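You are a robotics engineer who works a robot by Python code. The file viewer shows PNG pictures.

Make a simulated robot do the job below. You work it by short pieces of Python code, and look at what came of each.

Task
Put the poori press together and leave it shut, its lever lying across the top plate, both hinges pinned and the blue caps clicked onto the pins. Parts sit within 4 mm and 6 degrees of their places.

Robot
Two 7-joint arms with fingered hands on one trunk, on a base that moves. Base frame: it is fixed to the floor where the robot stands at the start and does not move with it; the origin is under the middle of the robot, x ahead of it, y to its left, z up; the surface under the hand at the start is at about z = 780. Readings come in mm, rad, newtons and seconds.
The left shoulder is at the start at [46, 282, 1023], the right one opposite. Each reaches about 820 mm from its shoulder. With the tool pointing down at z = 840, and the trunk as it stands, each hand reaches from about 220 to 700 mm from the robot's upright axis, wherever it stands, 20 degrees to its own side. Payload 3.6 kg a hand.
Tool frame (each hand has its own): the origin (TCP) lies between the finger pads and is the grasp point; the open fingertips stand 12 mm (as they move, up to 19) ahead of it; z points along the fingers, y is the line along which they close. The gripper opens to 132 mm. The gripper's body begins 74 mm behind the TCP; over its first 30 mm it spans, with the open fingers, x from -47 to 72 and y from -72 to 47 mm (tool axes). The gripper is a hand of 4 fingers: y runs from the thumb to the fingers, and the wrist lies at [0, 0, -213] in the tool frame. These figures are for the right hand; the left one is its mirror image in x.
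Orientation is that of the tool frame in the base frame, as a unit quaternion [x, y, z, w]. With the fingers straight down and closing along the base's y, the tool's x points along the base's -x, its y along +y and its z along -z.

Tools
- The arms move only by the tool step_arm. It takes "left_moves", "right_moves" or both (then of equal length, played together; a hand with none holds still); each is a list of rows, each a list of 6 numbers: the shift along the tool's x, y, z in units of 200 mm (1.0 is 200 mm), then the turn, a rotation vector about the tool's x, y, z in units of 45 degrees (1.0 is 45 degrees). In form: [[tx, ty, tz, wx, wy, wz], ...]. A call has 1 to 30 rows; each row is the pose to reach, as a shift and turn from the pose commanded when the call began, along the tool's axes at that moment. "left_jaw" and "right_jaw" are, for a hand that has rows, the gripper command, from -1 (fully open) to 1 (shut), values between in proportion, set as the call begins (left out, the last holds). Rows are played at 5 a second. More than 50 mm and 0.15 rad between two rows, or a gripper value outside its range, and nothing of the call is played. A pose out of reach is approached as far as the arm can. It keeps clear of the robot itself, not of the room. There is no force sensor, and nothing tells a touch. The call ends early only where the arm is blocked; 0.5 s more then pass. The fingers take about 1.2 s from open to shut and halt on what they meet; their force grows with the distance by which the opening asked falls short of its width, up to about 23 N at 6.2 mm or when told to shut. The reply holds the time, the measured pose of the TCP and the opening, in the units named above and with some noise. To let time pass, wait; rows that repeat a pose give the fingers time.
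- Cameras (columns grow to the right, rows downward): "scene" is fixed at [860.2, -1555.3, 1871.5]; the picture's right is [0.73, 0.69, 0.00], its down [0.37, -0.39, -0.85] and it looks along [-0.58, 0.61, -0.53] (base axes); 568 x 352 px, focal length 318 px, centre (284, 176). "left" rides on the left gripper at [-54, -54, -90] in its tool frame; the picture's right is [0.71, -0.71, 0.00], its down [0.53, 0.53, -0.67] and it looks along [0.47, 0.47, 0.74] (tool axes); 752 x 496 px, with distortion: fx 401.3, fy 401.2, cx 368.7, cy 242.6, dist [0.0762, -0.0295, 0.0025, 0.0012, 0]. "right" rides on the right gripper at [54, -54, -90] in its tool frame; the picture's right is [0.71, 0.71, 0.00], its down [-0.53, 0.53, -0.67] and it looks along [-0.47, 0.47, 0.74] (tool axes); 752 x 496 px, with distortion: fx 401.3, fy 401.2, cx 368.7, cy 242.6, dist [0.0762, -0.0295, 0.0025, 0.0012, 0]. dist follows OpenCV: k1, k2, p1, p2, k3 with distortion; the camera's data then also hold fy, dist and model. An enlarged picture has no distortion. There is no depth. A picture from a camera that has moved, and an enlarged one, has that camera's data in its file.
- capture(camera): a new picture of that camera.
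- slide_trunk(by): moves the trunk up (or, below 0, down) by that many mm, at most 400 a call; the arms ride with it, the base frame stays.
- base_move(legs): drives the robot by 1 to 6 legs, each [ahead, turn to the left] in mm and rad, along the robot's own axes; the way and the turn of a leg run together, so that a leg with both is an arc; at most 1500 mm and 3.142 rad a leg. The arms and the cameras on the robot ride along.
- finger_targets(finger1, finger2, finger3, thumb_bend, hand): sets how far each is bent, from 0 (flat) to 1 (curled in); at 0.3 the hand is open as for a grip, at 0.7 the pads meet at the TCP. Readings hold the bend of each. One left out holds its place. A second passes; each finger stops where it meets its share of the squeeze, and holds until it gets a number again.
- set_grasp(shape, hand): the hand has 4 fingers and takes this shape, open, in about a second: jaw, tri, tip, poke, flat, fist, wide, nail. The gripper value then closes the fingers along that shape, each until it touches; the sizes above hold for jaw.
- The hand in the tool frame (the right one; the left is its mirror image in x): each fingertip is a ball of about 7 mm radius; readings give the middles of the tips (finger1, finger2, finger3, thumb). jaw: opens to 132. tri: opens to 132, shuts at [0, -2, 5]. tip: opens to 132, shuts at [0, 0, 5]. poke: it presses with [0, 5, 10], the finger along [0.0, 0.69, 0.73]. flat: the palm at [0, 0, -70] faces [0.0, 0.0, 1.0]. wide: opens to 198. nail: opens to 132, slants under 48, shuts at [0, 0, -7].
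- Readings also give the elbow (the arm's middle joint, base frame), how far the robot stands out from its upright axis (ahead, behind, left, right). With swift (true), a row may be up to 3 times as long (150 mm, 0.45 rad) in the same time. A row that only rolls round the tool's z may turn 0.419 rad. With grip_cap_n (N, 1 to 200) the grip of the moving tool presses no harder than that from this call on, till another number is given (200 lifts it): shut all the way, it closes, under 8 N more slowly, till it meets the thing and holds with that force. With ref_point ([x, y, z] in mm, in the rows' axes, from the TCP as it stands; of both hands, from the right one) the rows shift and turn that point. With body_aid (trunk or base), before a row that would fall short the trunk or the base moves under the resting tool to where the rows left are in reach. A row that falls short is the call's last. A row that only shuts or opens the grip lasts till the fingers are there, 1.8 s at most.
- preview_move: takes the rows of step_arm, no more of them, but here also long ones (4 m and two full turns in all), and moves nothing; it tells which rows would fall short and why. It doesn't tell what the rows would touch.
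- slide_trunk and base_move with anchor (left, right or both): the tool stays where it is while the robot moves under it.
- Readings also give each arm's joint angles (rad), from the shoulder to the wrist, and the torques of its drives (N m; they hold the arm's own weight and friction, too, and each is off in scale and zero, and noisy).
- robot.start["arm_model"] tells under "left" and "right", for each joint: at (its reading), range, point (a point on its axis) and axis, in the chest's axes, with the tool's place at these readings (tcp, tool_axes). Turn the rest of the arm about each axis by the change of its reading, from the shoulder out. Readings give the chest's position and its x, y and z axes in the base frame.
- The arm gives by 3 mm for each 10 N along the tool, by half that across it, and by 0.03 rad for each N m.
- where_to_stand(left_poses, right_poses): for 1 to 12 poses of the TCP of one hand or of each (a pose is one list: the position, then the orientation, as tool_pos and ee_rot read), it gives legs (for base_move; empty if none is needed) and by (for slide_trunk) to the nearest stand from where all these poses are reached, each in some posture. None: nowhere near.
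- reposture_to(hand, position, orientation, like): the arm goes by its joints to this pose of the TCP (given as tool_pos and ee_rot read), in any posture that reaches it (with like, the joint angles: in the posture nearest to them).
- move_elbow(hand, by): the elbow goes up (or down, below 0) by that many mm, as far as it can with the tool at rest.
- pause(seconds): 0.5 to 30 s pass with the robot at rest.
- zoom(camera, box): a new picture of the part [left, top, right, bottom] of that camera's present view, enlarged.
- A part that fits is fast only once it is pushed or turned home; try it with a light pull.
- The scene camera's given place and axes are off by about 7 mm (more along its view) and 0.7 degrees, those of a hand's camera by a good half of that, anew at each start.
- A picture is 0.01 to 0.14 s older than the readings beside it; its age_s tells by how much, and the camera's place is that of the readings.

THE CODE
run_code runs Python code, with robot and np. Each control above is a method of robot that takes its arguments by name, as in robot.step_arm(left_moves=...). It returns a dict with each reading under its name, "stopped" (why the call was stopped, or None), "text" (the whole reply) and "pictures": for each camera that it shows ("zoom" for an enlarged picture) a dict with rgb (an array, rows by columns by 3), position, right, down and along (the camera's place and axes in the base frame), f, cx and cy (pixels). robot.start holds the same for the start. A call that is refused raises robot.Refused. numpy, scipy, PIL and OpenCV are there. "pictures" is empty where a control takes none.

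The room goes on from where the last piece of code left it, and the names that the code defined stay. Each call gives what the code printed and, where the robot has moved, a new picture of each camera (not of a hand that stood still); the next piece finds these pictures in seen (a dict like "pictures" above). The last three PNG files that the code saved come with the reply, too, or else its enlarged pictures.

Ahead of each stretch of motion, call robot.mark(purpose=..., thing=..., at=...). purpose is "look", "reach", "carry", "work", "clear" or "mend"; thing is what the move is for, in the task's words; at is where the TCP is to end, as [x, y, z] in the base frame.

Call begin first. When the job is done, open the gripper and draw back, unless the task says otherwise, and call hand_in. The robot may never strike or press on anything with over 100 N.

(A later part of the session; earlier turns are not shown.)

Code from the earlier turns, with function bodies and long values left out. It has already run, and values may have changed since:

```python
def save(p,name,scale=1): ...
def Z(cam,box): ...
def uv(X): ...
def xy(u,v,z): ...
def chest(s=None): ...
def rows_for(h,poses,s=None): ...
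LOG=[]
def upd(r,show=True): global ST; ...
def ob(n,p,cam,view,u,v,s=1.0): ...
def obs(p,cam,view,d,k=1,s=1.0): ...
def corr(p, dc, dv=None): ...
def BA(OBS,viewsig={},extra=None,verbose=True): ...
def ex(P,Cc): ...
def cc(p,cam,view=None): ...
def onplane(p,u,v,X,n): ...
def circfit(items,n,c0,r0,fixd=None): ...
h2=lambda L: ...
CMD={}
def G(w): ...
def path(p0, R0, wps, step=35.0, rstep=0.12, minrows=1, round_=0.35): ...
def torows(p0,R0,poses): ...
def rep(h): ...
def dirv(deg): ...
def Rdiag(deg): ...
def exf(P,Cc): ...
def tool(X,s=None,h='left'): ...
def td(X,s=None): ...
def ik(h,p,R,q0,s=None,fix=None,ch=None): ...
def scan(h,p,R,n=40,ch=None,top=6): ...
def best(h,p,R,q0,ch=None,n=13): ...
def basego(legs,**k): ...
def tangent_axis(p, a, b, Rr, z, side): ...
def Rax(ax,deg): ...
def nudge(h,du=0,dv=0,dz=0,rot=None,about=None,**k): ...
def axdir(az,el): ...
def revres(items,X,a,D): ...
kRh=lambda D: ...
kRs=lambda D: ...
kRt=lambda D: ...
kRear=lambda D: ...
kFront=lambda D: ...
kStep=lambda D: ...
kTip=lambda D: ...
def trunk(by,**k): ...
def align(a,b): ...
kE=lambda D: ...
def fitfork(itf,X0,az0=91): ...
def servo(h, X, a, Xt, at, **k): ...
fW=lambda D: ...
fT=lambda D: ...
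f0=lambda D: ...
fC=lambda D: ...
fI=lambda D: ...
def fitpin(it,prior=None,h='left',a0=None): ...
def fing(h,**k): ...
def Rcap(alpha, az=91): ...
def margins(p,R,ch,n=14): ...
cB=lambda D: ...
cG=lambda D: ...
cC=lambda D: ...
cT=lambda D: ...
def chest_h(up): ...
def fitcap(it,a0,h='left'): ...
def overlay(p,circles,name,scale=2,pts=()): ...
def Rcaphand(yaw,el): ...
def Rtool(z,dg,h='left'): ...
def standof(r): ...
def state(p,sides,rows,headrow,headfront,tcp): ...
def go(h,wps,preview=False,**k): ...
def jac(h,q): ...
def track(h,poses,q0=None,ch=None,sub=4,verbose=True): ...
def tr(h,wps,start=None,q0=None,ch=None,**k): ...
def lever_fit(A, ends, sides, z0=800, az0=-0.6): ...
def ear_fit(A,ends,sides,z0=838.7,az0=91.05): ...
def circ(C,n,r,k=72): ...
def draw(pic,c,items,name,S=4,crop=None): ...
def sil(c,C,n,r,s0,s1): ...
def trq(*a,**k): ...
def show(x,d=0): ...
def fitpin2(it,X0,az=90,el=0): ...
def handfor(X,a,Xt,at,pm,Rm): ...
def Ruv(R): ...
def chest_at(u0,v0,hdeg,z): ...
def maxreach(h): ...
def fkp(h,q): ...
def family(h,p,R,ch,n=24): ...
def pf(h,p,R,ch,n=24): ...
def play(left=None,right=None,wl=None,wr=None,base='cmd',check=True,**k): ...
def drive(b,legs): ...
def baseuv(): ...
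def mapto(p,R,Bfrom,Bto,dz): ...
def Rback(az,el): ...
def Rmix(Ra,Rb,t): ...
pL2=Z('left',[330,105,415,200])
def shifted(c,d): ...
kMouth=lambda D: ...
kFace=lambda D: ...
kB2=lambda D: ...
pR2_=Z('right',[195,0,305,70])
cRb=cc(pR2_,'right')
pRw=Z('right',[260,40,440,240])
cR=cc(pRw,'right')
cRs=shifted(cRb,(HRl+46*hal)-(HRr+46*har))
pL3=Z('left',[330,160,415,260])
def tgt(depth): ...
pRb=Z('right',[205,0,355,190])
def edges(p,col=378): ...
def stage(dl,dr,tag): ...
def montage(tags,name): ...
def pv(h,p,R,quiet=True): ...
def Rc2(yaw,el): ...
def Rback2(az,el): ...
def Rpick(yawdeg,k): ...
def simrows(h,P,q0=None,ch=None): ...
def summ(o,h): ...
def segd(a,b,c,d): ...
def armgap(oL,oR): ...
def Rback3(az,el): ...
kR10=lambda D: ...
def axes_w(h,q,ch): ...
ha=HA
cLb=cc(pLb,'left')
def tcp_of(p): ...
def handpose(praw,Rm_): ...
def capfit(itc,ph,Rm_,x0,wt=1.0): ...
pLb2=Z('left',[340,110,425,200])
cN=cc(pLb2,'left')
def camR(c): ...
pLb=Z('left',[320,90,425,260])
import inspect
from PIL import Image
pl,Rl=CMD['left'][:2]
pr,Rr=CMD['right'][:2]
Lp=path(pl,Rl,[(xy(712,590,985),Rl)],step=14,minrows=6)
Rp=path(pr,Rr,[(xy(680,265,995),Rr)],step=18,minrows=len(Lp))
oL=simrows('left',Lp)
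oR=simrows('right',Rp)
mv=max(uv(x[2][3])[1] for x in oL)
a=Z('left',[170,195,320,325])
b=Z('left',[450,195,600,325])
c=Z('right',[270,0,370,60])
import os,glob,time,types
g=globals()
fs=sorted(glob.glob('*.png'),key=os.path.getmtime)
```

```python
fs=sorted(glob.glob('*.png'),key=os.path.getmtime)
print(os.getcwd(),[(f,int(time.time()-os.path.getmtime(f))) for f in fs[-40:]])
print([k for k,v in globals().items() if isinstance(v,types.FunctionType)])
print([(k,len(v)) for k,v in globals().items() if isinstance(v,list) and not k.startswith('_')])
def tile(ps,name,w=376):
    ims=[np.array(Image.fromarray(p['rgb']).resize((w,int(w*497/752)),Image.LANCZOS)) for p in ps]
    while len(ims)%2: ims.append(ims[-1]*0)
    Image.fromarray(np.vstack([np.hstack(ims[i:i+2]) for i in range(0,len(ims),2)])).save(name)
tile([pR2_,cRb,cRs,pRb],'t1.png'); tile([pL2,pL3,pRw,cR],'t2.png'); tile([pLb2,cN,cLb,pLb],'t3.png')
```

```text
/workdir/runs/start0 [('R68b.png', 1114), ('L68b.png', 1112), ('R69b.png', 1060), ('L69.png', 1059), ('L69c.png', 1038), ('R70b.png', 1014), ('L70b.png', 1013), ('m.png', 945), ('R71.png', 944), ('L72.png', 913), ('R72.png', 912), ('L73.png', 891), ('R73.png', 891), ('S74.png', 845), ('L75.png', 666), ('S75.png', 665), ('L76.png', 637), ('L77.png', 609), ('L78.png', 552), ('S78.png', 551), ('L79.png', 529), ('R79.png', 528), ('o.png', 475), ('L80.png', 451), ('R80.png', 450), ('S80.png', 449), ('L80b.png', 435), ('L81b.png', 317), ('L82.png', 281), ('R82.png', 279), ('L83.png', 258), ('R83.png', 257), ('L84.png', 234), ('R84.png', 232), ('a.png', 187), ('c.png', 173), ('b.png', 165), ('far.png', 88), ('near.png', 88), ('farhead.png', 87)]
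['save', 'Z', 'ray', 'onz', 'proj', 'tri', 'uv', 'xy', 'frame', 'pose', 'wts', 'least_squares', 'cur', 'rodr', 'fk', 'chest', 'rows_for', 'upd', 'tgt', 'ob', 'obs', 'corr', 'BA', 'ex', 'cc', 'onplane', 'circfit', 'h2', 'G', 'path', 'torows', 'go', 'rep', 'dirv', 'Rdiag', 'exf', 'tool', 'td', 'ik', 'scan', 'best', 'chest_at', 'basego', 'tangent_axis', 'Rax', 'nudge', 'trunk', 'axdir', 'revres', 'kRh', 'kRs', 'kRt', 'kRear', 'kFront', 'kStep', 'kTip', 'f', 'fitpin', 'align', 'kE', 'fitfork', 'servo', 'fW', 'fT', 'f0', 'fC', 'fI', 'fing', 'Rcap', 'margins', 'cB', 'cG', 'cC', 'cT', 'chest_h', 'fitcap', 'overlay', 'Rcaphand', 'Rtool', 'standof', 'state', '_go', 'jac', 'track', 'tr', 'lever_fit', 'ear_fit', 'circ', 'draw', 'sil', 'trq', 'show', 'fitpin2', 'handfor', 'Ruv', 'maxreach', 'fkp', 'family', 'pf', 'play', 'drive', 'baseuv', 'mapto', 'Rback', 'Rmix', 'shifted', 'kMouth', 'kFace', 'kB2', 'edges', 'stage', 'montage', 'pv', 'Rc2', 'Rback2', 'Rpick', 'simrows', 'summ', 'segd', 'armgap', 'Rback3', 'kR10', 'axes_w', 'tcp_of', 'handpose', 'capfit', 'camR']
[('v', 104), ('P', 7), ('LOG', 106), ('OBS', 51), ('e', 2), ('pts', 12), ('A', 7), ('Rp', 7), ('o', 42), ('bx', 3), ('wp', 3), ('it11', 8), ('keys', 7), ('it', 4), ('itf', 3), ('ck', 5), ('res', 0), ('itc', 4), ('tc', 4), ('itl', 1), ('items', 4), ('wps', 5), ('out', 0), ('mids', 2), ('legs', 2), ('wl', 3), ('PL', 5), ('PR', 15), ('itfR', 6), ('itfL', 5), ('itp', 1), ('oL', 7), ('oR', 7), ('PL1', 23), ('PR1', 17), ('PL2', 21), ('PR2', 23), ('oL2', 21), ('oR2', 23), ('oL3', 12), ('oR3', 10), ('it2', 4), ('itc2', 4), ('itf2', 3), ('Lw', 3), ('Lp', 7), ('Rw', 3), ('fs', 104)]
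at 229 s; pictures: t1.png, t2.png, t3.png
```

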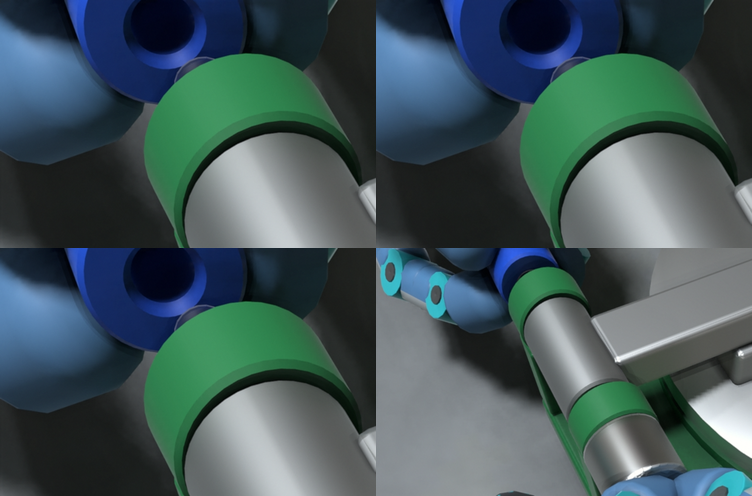

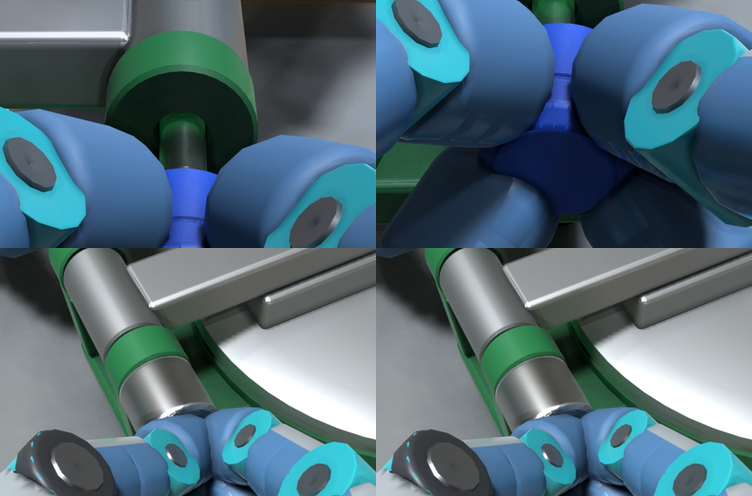

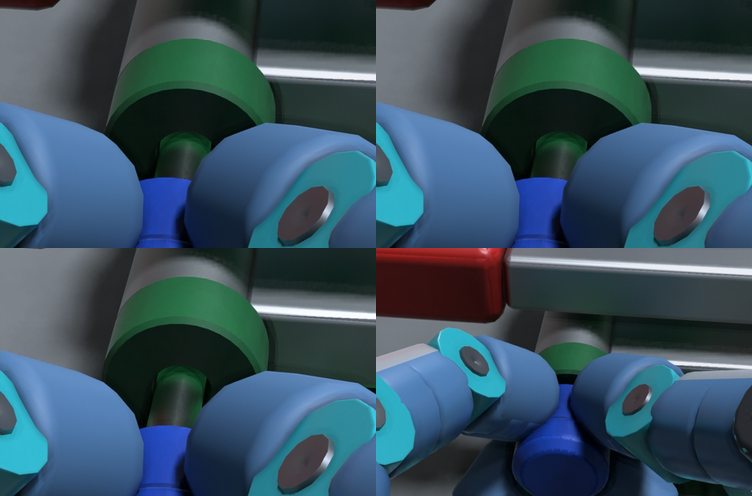

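```python
print(type(LOG[-1]), list(LOG[-1].keys()) if isinstance(LOG[-1],dict) else [type(x) for x in LOG[-1]])
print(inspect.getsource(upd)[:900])
print([(f,int(time.time()-os.path.getmtime(f))) for f in fs[-48:-28]])
```

```text
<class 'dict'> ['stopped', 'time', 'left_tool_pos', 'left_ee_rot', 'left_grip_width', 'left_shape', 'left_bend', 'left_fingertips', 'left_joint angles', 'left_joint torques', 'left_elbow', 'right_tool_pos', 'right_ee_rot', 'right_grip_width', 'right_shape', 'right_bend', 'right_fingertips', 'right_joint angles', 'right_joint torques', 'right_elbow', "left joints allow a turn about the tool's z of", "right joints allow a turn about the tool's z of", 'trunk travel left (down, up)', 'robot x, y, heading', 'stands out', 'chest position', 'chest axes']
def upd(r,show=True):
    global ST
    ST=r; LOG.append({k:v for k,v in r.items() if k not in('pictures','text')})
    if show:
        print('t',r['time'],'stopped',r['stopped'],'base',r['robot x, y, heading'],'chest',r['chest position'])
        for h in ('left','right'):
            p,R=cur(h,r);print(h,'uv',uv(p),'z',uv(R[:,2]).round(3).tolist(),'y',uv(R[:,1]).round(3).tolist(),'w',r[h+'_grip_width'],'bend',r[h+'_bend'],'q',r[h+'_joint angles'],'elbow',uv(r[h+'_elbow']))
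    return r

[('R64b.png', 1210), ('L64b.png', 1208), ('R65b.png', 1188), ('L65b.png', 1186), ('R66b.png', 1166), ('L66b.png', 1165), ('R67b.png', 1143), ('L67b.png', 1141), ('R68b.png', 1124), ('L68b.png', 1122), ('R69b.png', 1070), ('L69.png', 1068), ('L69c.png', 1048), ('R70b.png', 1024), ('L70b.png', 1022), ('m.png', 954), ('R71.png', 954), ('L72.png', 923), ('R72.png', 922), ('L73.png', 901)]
at 229 s; pictures: none, as the robot has not moved
```

```python
np.set_printoptions(linewidth=200,suppress=True)
def Jt(h,L):
    q=np.array(L[h+'_joint angles']); ax=np.array(L['chest axes']); 
    f=lambda q: fkp(h,q)[0]
    J=np.array([(f(q+1e-4*np.eye(7)[i])-f(q))/1e-4 for i in range(7)])/1000
    return J@ax
for i,L in list(enumerate(LOG))[-30:]:
    pl_=uv(np.array(L['left_tool_pos'])); pr_=uv(np.array(L['right_tool_pos']))
    tz=np.array(L['left_fingertips'])[:,2]
    print(i,L['time'],'L',pl_.round(1),'w',L['left_grip_width'],'tipz',tz.round(1),'tq',L['left_joint torques'],'| R v',pr_[1].round(1))
print(Jt('left',LOG[-4])@ha, Jt('left',LOG[-16])@ha)
```

```text
76 174.9 L [618.2 513.9 841.6] w 13.4 tipz [4.7 4.6 5.4 4.6] tq [15.48, 5.53, 4.63, 0.31, 0.47, 0.24, 0.06] | R v 412.6
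77 176.4 L [618.8 512.6 842.3] w 13.5 tipz [4.7 3.5 5.4 4.6] tq [17.33, 1.41, 5.06, 1.49, 0.62, -0.08, 0.05] | R v 412.7
78 178.3 L [618.8 514.5 840.9] w 13.7 tipz [4.7 3.5 5.4 4.6] tq [15.47, 8.76, 4.8, -1.71, 0.73, 0.74, 0.03] | R v 405.2
79 179.6 L [617.3 522.3 840.4] w 12.7 tipz [4.7 3.3 5.4 4.6] tq [14.94, 6.55, 4.36, -1.16, 0.49, 0.29, 0.04] | R v 405.6
80 180.9 L [616.7 530.5 842. ] w 12.8 tipz [4.7 3.3 5.4 4.6] tq [14.91, 7.11, 4.35, -1.04, 0.51, 0.19, 0.05] | R v 413.3
81 183.9 L [617.3 521.3 840.6] w 12.8 tipz [4.7 3.3 5.4 4.6] tq [13.92, 7.05, 4.62, -0.77, 0.37, 0.32, 0.06] | R v 413.4
82 185.0 L [618.  519.5 840.8] w 12.6 tipz [4.7 3.3 5.4 4.2] tq [15.06, 7.0, 4.85, -0.97, 0.44, 0.18, 0.04] | R v 413.4
83 186.1 L [617.5 516.7 840.7] w 12.6 tipz [4.7 3.3 5.4 3.8] tq [13.97, 5.7, 4.36, -0.83, 0.06, 0.25, 0.08] | R v 413.4
84 187.2 L [617.  514.7 840. ] w 12.6 tipz [4.7 3.3 5.4 3.8] tq [14.03, 4.75, 3.67, 0.18, -0.07, 0.34, 0.06] | R v 413.5
85 188.3 L [617.1 514.5 840. ] w 12.8 tipz [4.7 3.3 5.4 4. ] tq [14.8, 2.86, 4.24, 1.41, 0.1, 0.42, 0.05] | R v 413.6
86 189.4 L [617.3 514.6 841.9] w 12.9 tipz [4.7 3.3 5.4 4.6] tq [16.0, -0.6, 4.43, 2.53, 0.14, 0.16, 0.07] | R v 414.2
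87 190.5 L [617.4 514.1 841.9] w 13.9 tipz [4.7 3.3 5.4 3.4] tq [16.98, -3.43, 5.14, 4.35, 0.34, 0.15, 0.07] | R v 414.3
88 191.4 L [618.  513.8 840.6] w 14.2 tipz [4.7 3.2 5.4 2.7] tq [18.06, -9.39, 5.95, 6.13, 0.54, -0.2, 0.03] | R v 413.8
89 193.1 L [616.9 514.6 842.4] w 14.1 tipz [4.7 4.3 5.4 3.4] tq [12.61, 8.31, 4.15, -1.69, 0.07, 0.7, 0.02] | R v 405.8
90 198.2 L [499.7 281.6 838.7] w 34.8 tipz [5.1 5.2 4.5 5. ] tq [14.8, 7.8, 2.27, -3.82, -0.31, -0.09, 0.09] | R v 138.7
91 199.2 L [499.9 283.4 810.3] w 34.9 tipz [5.1 5.2 4.5 5. ] tq [14.38, 5.93, 3.49, -2.62, -0.32, -0.08, 0.05] | R v 138.8
92 200.8 L [497.  281.1 807.6] w 16.2 tipz [5.5 3.6 5.3 5.2] tq [15.04, 6.63, 3.98, -2.06, -0.25, -0.01, 0.06] | R v 138.2
93 202.2 L [497.  281.1 807.4] w 15.5 tipz [5.5 3.6 5.3 5.2] tq [15.36, 6.89, 3.97, -2.3, -0.21, 0.01, 0.03] | R v 139.5
94 207.3 L [699.4 572.2 871.8] w 15.4 tipz [5.5 5.3 4.6 5.2] tq [16.48, 6.88, 2.26, 1.46, 0.5, -0.09, 0.05] | R v 405.7
95 209.2 L [699.6 571.9 871.5] w 15.3 tipz [5.5 5.3 4.6 5.2] tq [16.64, 6.34, 2.44, -2.41, 0.46, 0.06, 0.06] | R v 406.0
96 211.0 L [827.2 557.8 871.6] w 15.5 tipz [5.5 5.3 5.3 5.2] tq [16.52, 5.8, 2.17, -2.83, 0.57, 0.14, 0.05] | R v 391.7
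97 214.5 L [827.7 531.9 824.5] w 15.5 tipz [5.5 5.3 5.3 5.2] tq [16.77, 6.44, 2.23, -2.66, 0.54, 0.21, 0.05] | R v 418.3
98 216.2 L [830.  528.6 822. ] w 15.6 tipz [5.5 5.3 5.3 5.2] tq [16.65, 6.6, 1.88, -2.62, 0.56, 0.12, 0.0] | R v 418.3
99 218.3 L [828.9 516.3 822.5] w 15.6 tipz [5.5 5.3 5.3 3.5] tq [17.34, 6.09, 2.07, -1.93, 0.47, 0.63, 0.05] | R v 418.6
100 220.2 L [829.7 512.4 822.7] w 17.9 tipz [3.6 4.1 3.  3.1] tq [18.4, -0.22, 2.55, 0.5, 0.47, 0.15, 0.04] | R v 418.0
101 221.7 L [831.1 510.1 822.7] w 18.3 tipz [3.1 4.1 3.  3.1] tq [21.54, -6.6, 3.56, 3.79, 0.74, -0.23, 0.03] | R v 419.8
102 223.6 L [830.3 512.5 822.9] w 18.0 tipz [3.6 4.1 2.8 3.1] tq [15.42, 6.57, 1.27, -2.57, 0.07, 0.21, 0.06] | R v 411.5
103 224.5 L [829.6 510.6 821.4] w 30.8 tipz [3.6 3.8 3.7 4.3] tq [17.46, 5.74, 2.04, -2.69, 0.52, 0.3, 0.1] | R v 411.6
104 227.3 L [758.3 562.7 947.4] w 34.9 tipz [4.7 5.  4.5 6.1] tq [13.56, 3.13, 4.31, -2.75, 0.54, 0.22, 0.03] | R v 311.4
105 229.1 L [710.2 590.  985.4] w 131.1 tipz [5.1 5.2 5.2 5. ] tq [12.13, 2.2, 4.77, -2.62, 0.47, 0.15, 0.08] | R v 266.6
[-0.19  0.59 -0.07 -0.28 -0.02 -0.02  0.  ] [-0.14  0.28 -0.3   0.04 -0.07  0.2   0.  ]
at 229 s; pictures: none, as the robot has not moved
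```

```python
head0=c
pl,Rl=CMD['left'][:2]
pg=xy(831.8,513.3,822.0)
Lp=path(pl,Rl,[(xy(795,560,895),Rl),(xy(825,544,835),Rl),(pg+22*ha,Rl)],step=26)
Lp+=[(pg+d*ha,Rl) for d in (14,7,2,0)]
oL=simrows('left',Lp); summ(oL,'left')
for x in Lp: print(uv(x[0]).round(1),end=' ')
assert min(x[2][3][2] for x in oL)>858
robot.mark(purpose='reach',thing='far blue cap (its test pull carried no load)',at=[float(x) for x in pg])
r=play(left=Lp,wl=36)
q0_=Z('left',[320,90,425,260]); save(q0_,'g0.png',1)
```

```text
left n 14 q [ 1.65  0.72 -1.66  0.3   0.32  1.44 -2.5 ] err 1.6 margin 0.16 elbow [520. 697. 874.] min z 867 max v 858
[717.5 588.  979.1] [732.5 582.6 962.7] [748.9 576.6 944.9] [765.4 570.7 927.1] [781.5 564.8 909.2] [795.8 558.9 889.9] [807.9 553.1 869.1] [818.7 546.6 847.7] [828.2 539.6 828.4] [831.4 535.3 822. ] [831.5 527.3 822. ] [831.7 520.3 822. ] [831.8 515.3 822. ] [831.8 513.3 822. ] t 232.3 stopped None left uv [832.36 513.41 821.3 ] z [0.118, -0.989, -0.092] y [0.691, 0.149, -0.707] w 35.8 bend [0.59, 0.59, 0.59, 0.59]
  err [ 0.56  0.11 -0.7 ] [-0.04  0.26  0.01]
  tips [[-24.0, -0.5, 4.5], [0.3, 24.3, 5.3], [23.4, -0.8, 5.0], [-0.2, -24.9, 5.2]] 
  q [1.667, 0.757, -1.695, 0.379, 0.356, 1.405, -2.51] tq [17.19, 6.16, 1.84, -2.63, 0.54, 0.18, 0.07] elbow [519.29 705.68 879.5 ] chest [143.96 364.83 880.8 ]
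at 232 s; pictures: scene, left, g0.png
```

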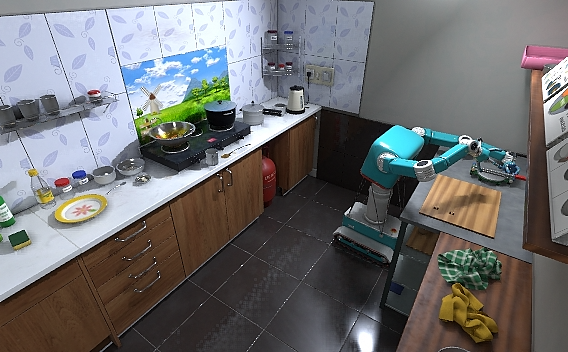

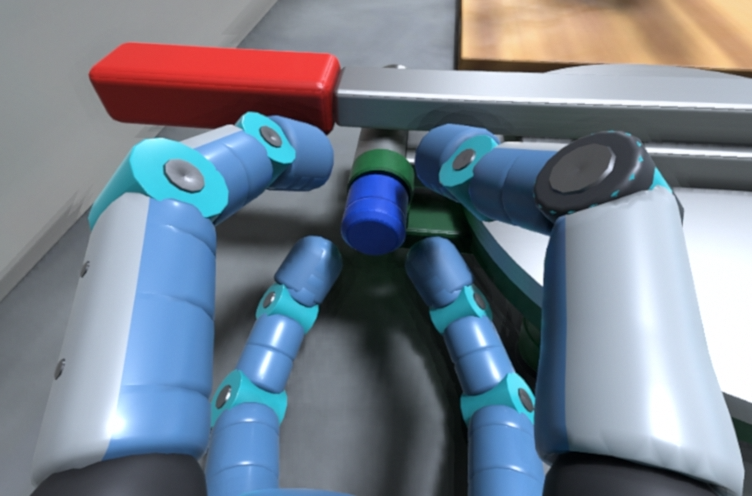

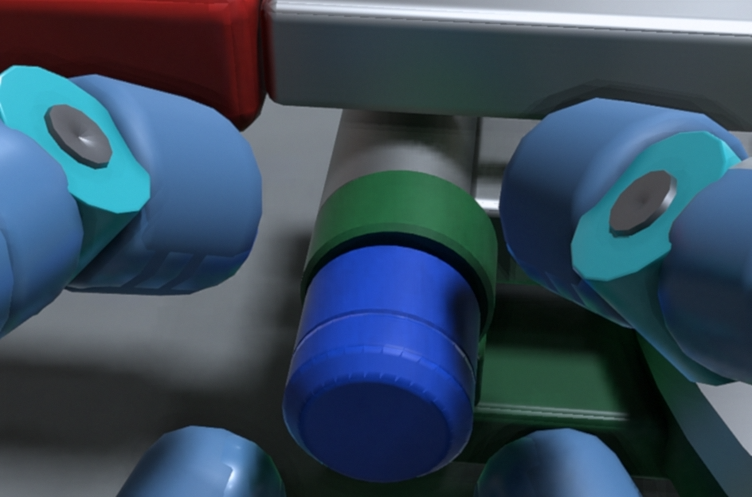

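```python
def avg(n=12):
    T=[];P=[]
    for i in range(n):
        r=robot.capture(camera='scene')
        if 'left_joint torques' not in r: return None
        T.append(r['left_joint torques']);P.append(uv(np.array(r['left_tool_pos'])))
    return np.mean(T,0).round(2),np.std(T,0).round(2),np.mean(P,0).round(2),np.std(P,0).round(2)
a0=avg(); print('free',a0)
robot.mark(purpose='work',thing='far blue cap: grip for the light pull',at=[float(x) for x in pg])
r=play(left=[(pg,Rl)],wl=0,grip_cap_n=12)
a1=avg(); print('gripped',a1)
q1_=Z('left',[320,90,425,260]); h1=Z('right',[270,0,370,60])
im=np.vstack([np.hstack([q0_['rgb'][130:380,200:576],q1_['rgb'][130:380,200:576]]),np.hstack([head0['rgb'][:240,230:606],h1['rgb'][:240,230:606]])]); Image.fromarray(im).save('b.png')
```

```text
free None
t 233.6 stopped None left uv [832.18 513.55 821.  ] z [0.118, -0.989, -0.092] y [0.691, 0.149, -0.707] w 13.5 bend [0.66, 0.67, 0.66, 0.65]
  err [ 0.38  0.25 -1.  ] [-0.04  0.26  0.01]
  tips [[-13.2, -0.3, 6.3], [0.8, 11.7, 4.5], [13.4, 0.4, 5.4], [0.6, -13.5, 5.9]] 
  q [1.667, 0.757, -1.695, 0.379, 0.356, 1.405, -2.51] tq [17.49, 6.04, 1.84, -2.74, 0.49, 0.1, 0.07] elbow [519.29 705.68 879.5 ] chest [143.96 364.83 880.8 ]
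gripped None
at 234 s; pictures: scene, left, b.png
```

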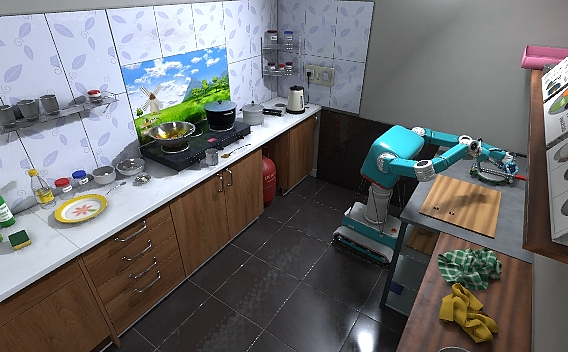

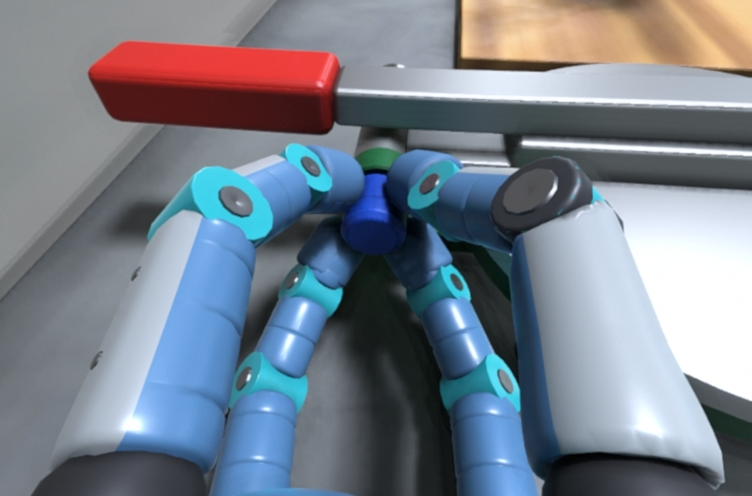

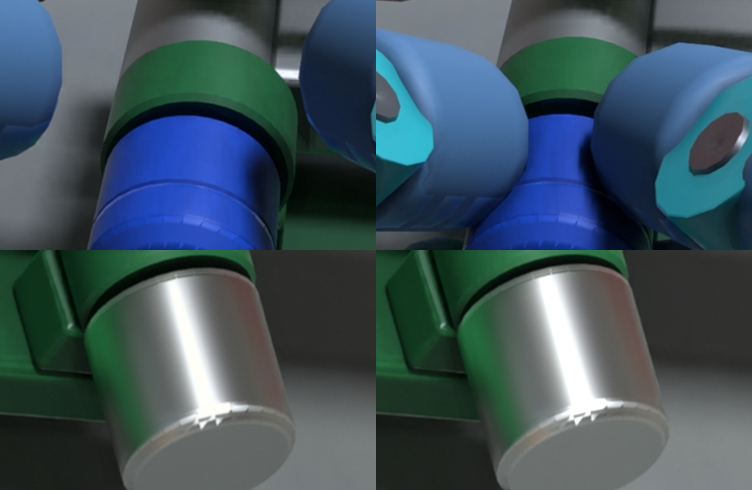

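```python
robot.mark(purpose='work',thing='far blue cap: light test pull',at=[float(x) for x in pg+3*ha])
r=play(left=[(pg+d*ha,Rl) for d in (1,2,3)])
q2_=Z('left',[320,90,425,260]); h2_=Z('right',[270,0,370,60])
im=np.vstack([np.hstack([q1_['rgb'][130:380,200:576],q2_['rgb'][130:380,200:576]]),np.hstack([h1['rgb'][:240,230:606],h2_['rgb'][:240,230:606]])]); Image.fromarray(im).save('b.png')
dt=np.array(LOG[-1]['left_joint torques'])-0.5*(np.array(LOG[-2]['left_joint torques'])+np.array(LOG[-3]['left_joint torques'])); j=Jt('left',LOG[-1])@ha
print(dt.round(2),j.round(2),'F',(dt/j)[[1,3]].round(1))
```

```text
t 234.7 stopped None left uv [830.96 513.58 821.5 ] z [0.117, -0.989, -0.095] y [0.692, 0.149, -0.707] w 13.4 bend [0.66, 0.67, 0.67, 0.65]
  err [-0.78 -2.72 -0.5 ] [ 0.1   0.23 -0.1 ]
  tips [[-13.2, -0.3, 6.3], [0.8, 11.7, 4.5], [13.4, 0.4, 5.4], [0.6, -13.5, 5.9]] 
  q [1.665, 0.747, -1.693, 0.349, 0.354, 1.424, -2.503] tq [16.46, 8.11, 1.68, -3.6, 0.54, 0.04, 0.07] elbow [521.   700.86 879.9 ] chest [144.02 364.62 880.8 ]
[-0.88  2.01 -0.16 -0.92  0.03 -0.1   0.  ] [-0.2   0.59 -0.06 -0.28 -0.02 -0.02  0.  ] F [3.4 3.2]
at 235 s; pictures: scene, b.png
```

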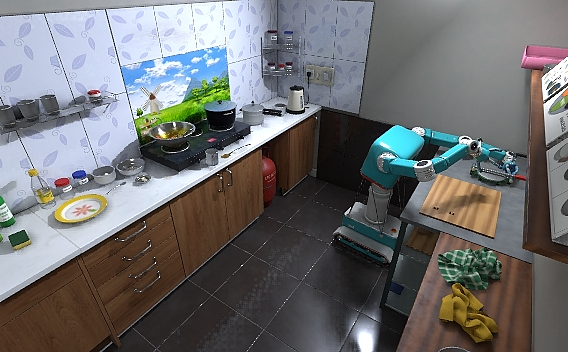

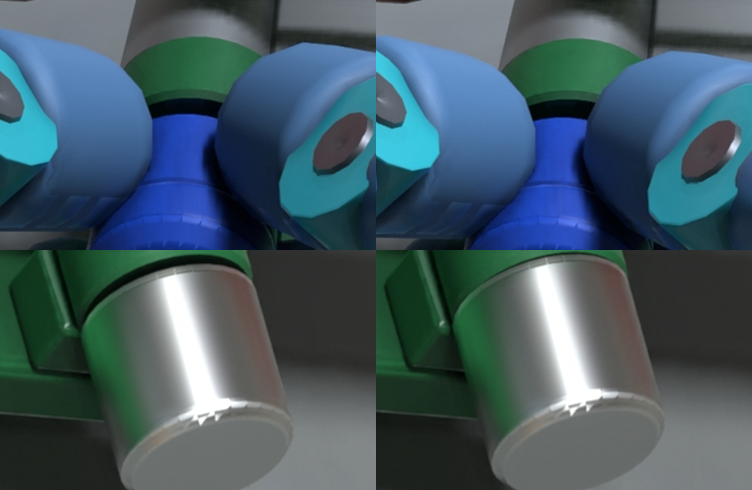

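```python
pl,Rl=CMD['left'][:2]
robot.mark(purpose='clear',thing='far blue cap',at=[float(x) for x in xy(712,590,985)])
r=play(left=[(pl,Rl)],wl=36,grip_cap_n=200)
Lp=[(pl+d*ha+xy(du,0,dz)-xy(0,0,0),Rl) for d,du,dz in ((4,0,0),(12,-0.5,0),(21,-2,1))]
Lp+=path(Lp[-1][0],Rl,[(xy(820,547,842),Rl),(xy(795,560,895),Rl),(xy(770,568,925),Rl)],step=24)
oL=simrows('left',Lp); summ(oL,'left')
r=play(left=Lp)
Lp=path(CMD['left'][0],Rl,[(xy(712,590,985),Rl)],step=17,minrows=6)
oL=simrows('left',Lp); summ(oL,'left')
assert max(uv(x[2][3])[1] for x in oL)<870
r=play(left=Lp,wl=132)
a=Z('left',[170,195,320,325]); b=Z('left',[450,195,600,325]); c2=Z('right',[270,0,370,60])
save(a,'far.png',1); save(b,'near.png',1); save(c2,'farhead.png',1)
```

```text
t 235.9 stopped None left uv [831.36 516.15 822.7 ] z [0.119, -0.989, -0.093] y [0.693, 0.15, -0.705] w 37.0 bend [0.59, 0.59, 0.59, 0.59]
  err [-0.38 -0.15  0.7 ] [0.03 0.07 0.03]
  tips [[-25.3, 0.2, 5.5], [-0.7, 25.1, 4.9], [25.3, -0.3, 5.0], [-0.3, -23.8, 5.1]] 
  q [1.663, 0.749, -1.695, 0.349, 0.354, 1.424, -2.503] tq [17.43, 6.02, 1.7, -2.35, 0.53, 0.16, 0.05] elbow [518.42 706.46 879.2 ] chest [143.98 364.93 880.8 ]
left n 10 q [ 1.77  0.73  0.14  0.03 -1.5   1.83 -2.26] err 33.9 margin 0.00 elbow [514. 709. 946.] min z 865 max v 709
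t 238.4 stopped None left uv [767.99 567.49 926.8 ] z [0.12, -0.988, -0.093] y [0.692, 0.151, -0.706] w 36.6 bend [0.59, 0.59, 0.59, 0.59]
  err [-2.01 -0.51  1.8 ] [0.   0.15 0.11]
  tips [[-25.3, 0.2, 5.5], [-0.7, 25.1, 4.9], [25.3, -0.3, 5.0], [-0.3, -23.8, 5.1]] 
  q [1.906, 1.232, -1.796, 1.035, 0.367, 1.215, -2.461] tq [13.6, 3.34, 4.22, -2.7, 0.46, 0.24, 0.04] elbow [456.16 814.83 973.4 ] chest [144.46 365.86 879.9 ]
left n 7 q [ 2.05  1.46 -1.81  1.31  0.3   1.15 -2.36] err 0.0 margin 0.54 elbow [ 403.  860. 1005.] min z 975 max v 860
t 240.0 stopped None left uv [710.56 590.16 983.4 ] z [0.12, -0.988, -0.094] y [0.694, 0.151, -0.704] w 132.0 bend [0.3, 0.3, 0.3, 0.3]
  err [-1.44  0.16 -1.6 ] [0.1  0.04 0.07]
  tips [[-73.5, 0.1, 5.1], [1.0, 73.4, 4.5], [73.0, -0.3, 4.9], [-0.1, -72.8, 5.1]] 
  q [2.037, 1.466, -1.775, 1.318, 0.281, 1.136, -2.34] tq [11.95, 1.72, 4.82, -2.55, 0.47, 0.15, 0.06] elbow [ 400.11  861.38 1003.3 ] chest [144.46 365.86 880.  ]
at 240 s; pictures: scene, left, far.png, near.png, farhead.png
```

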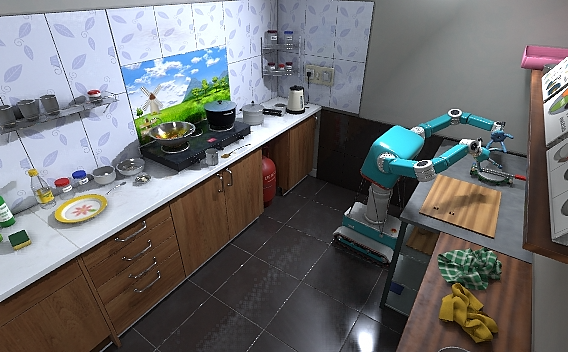

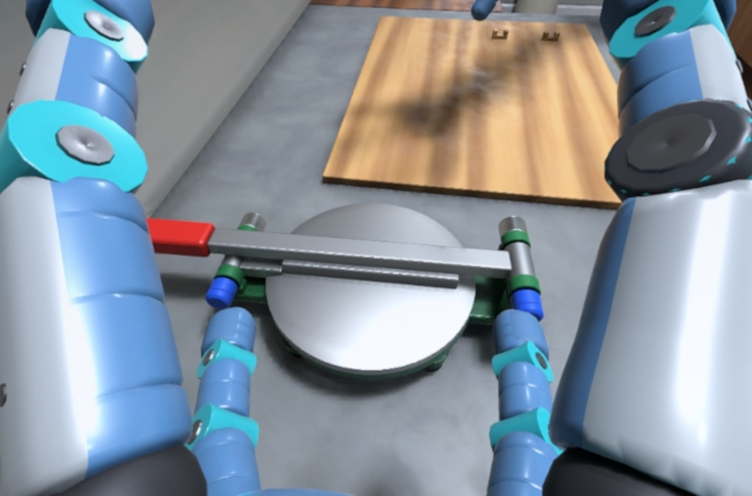

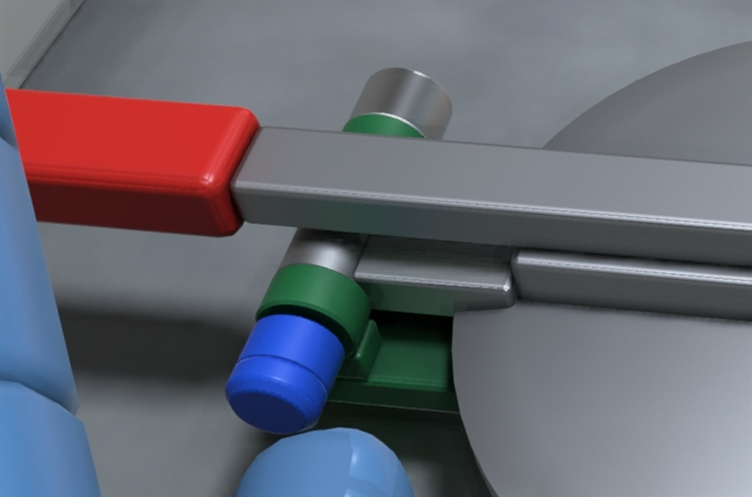

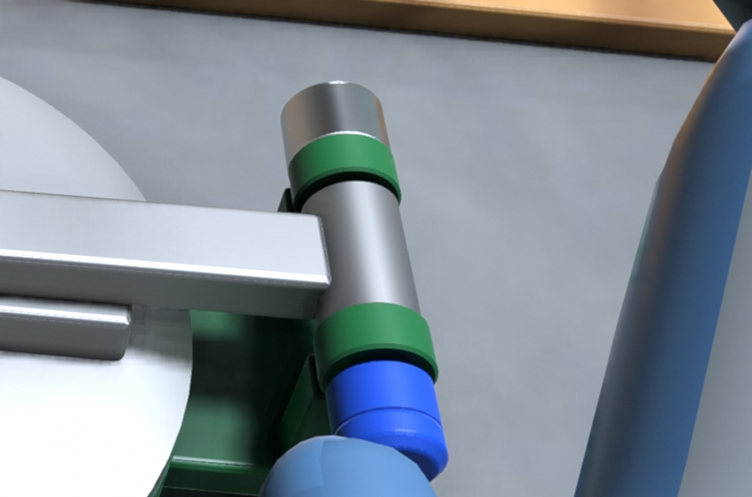

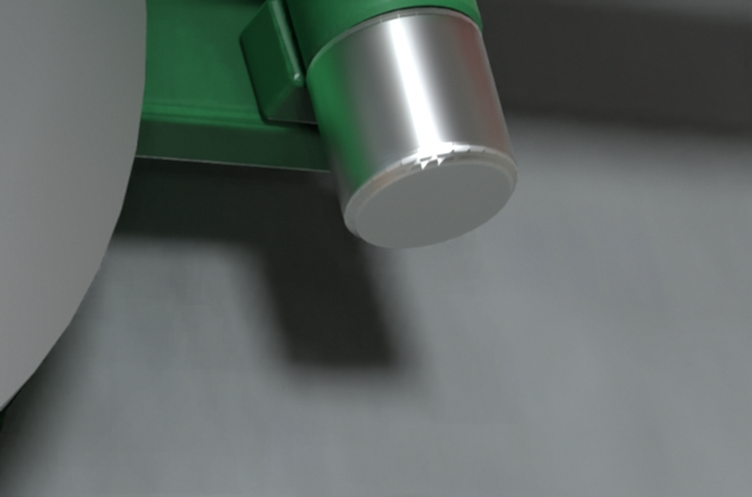

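Request:
hand_in()

```text
Handed in.
```

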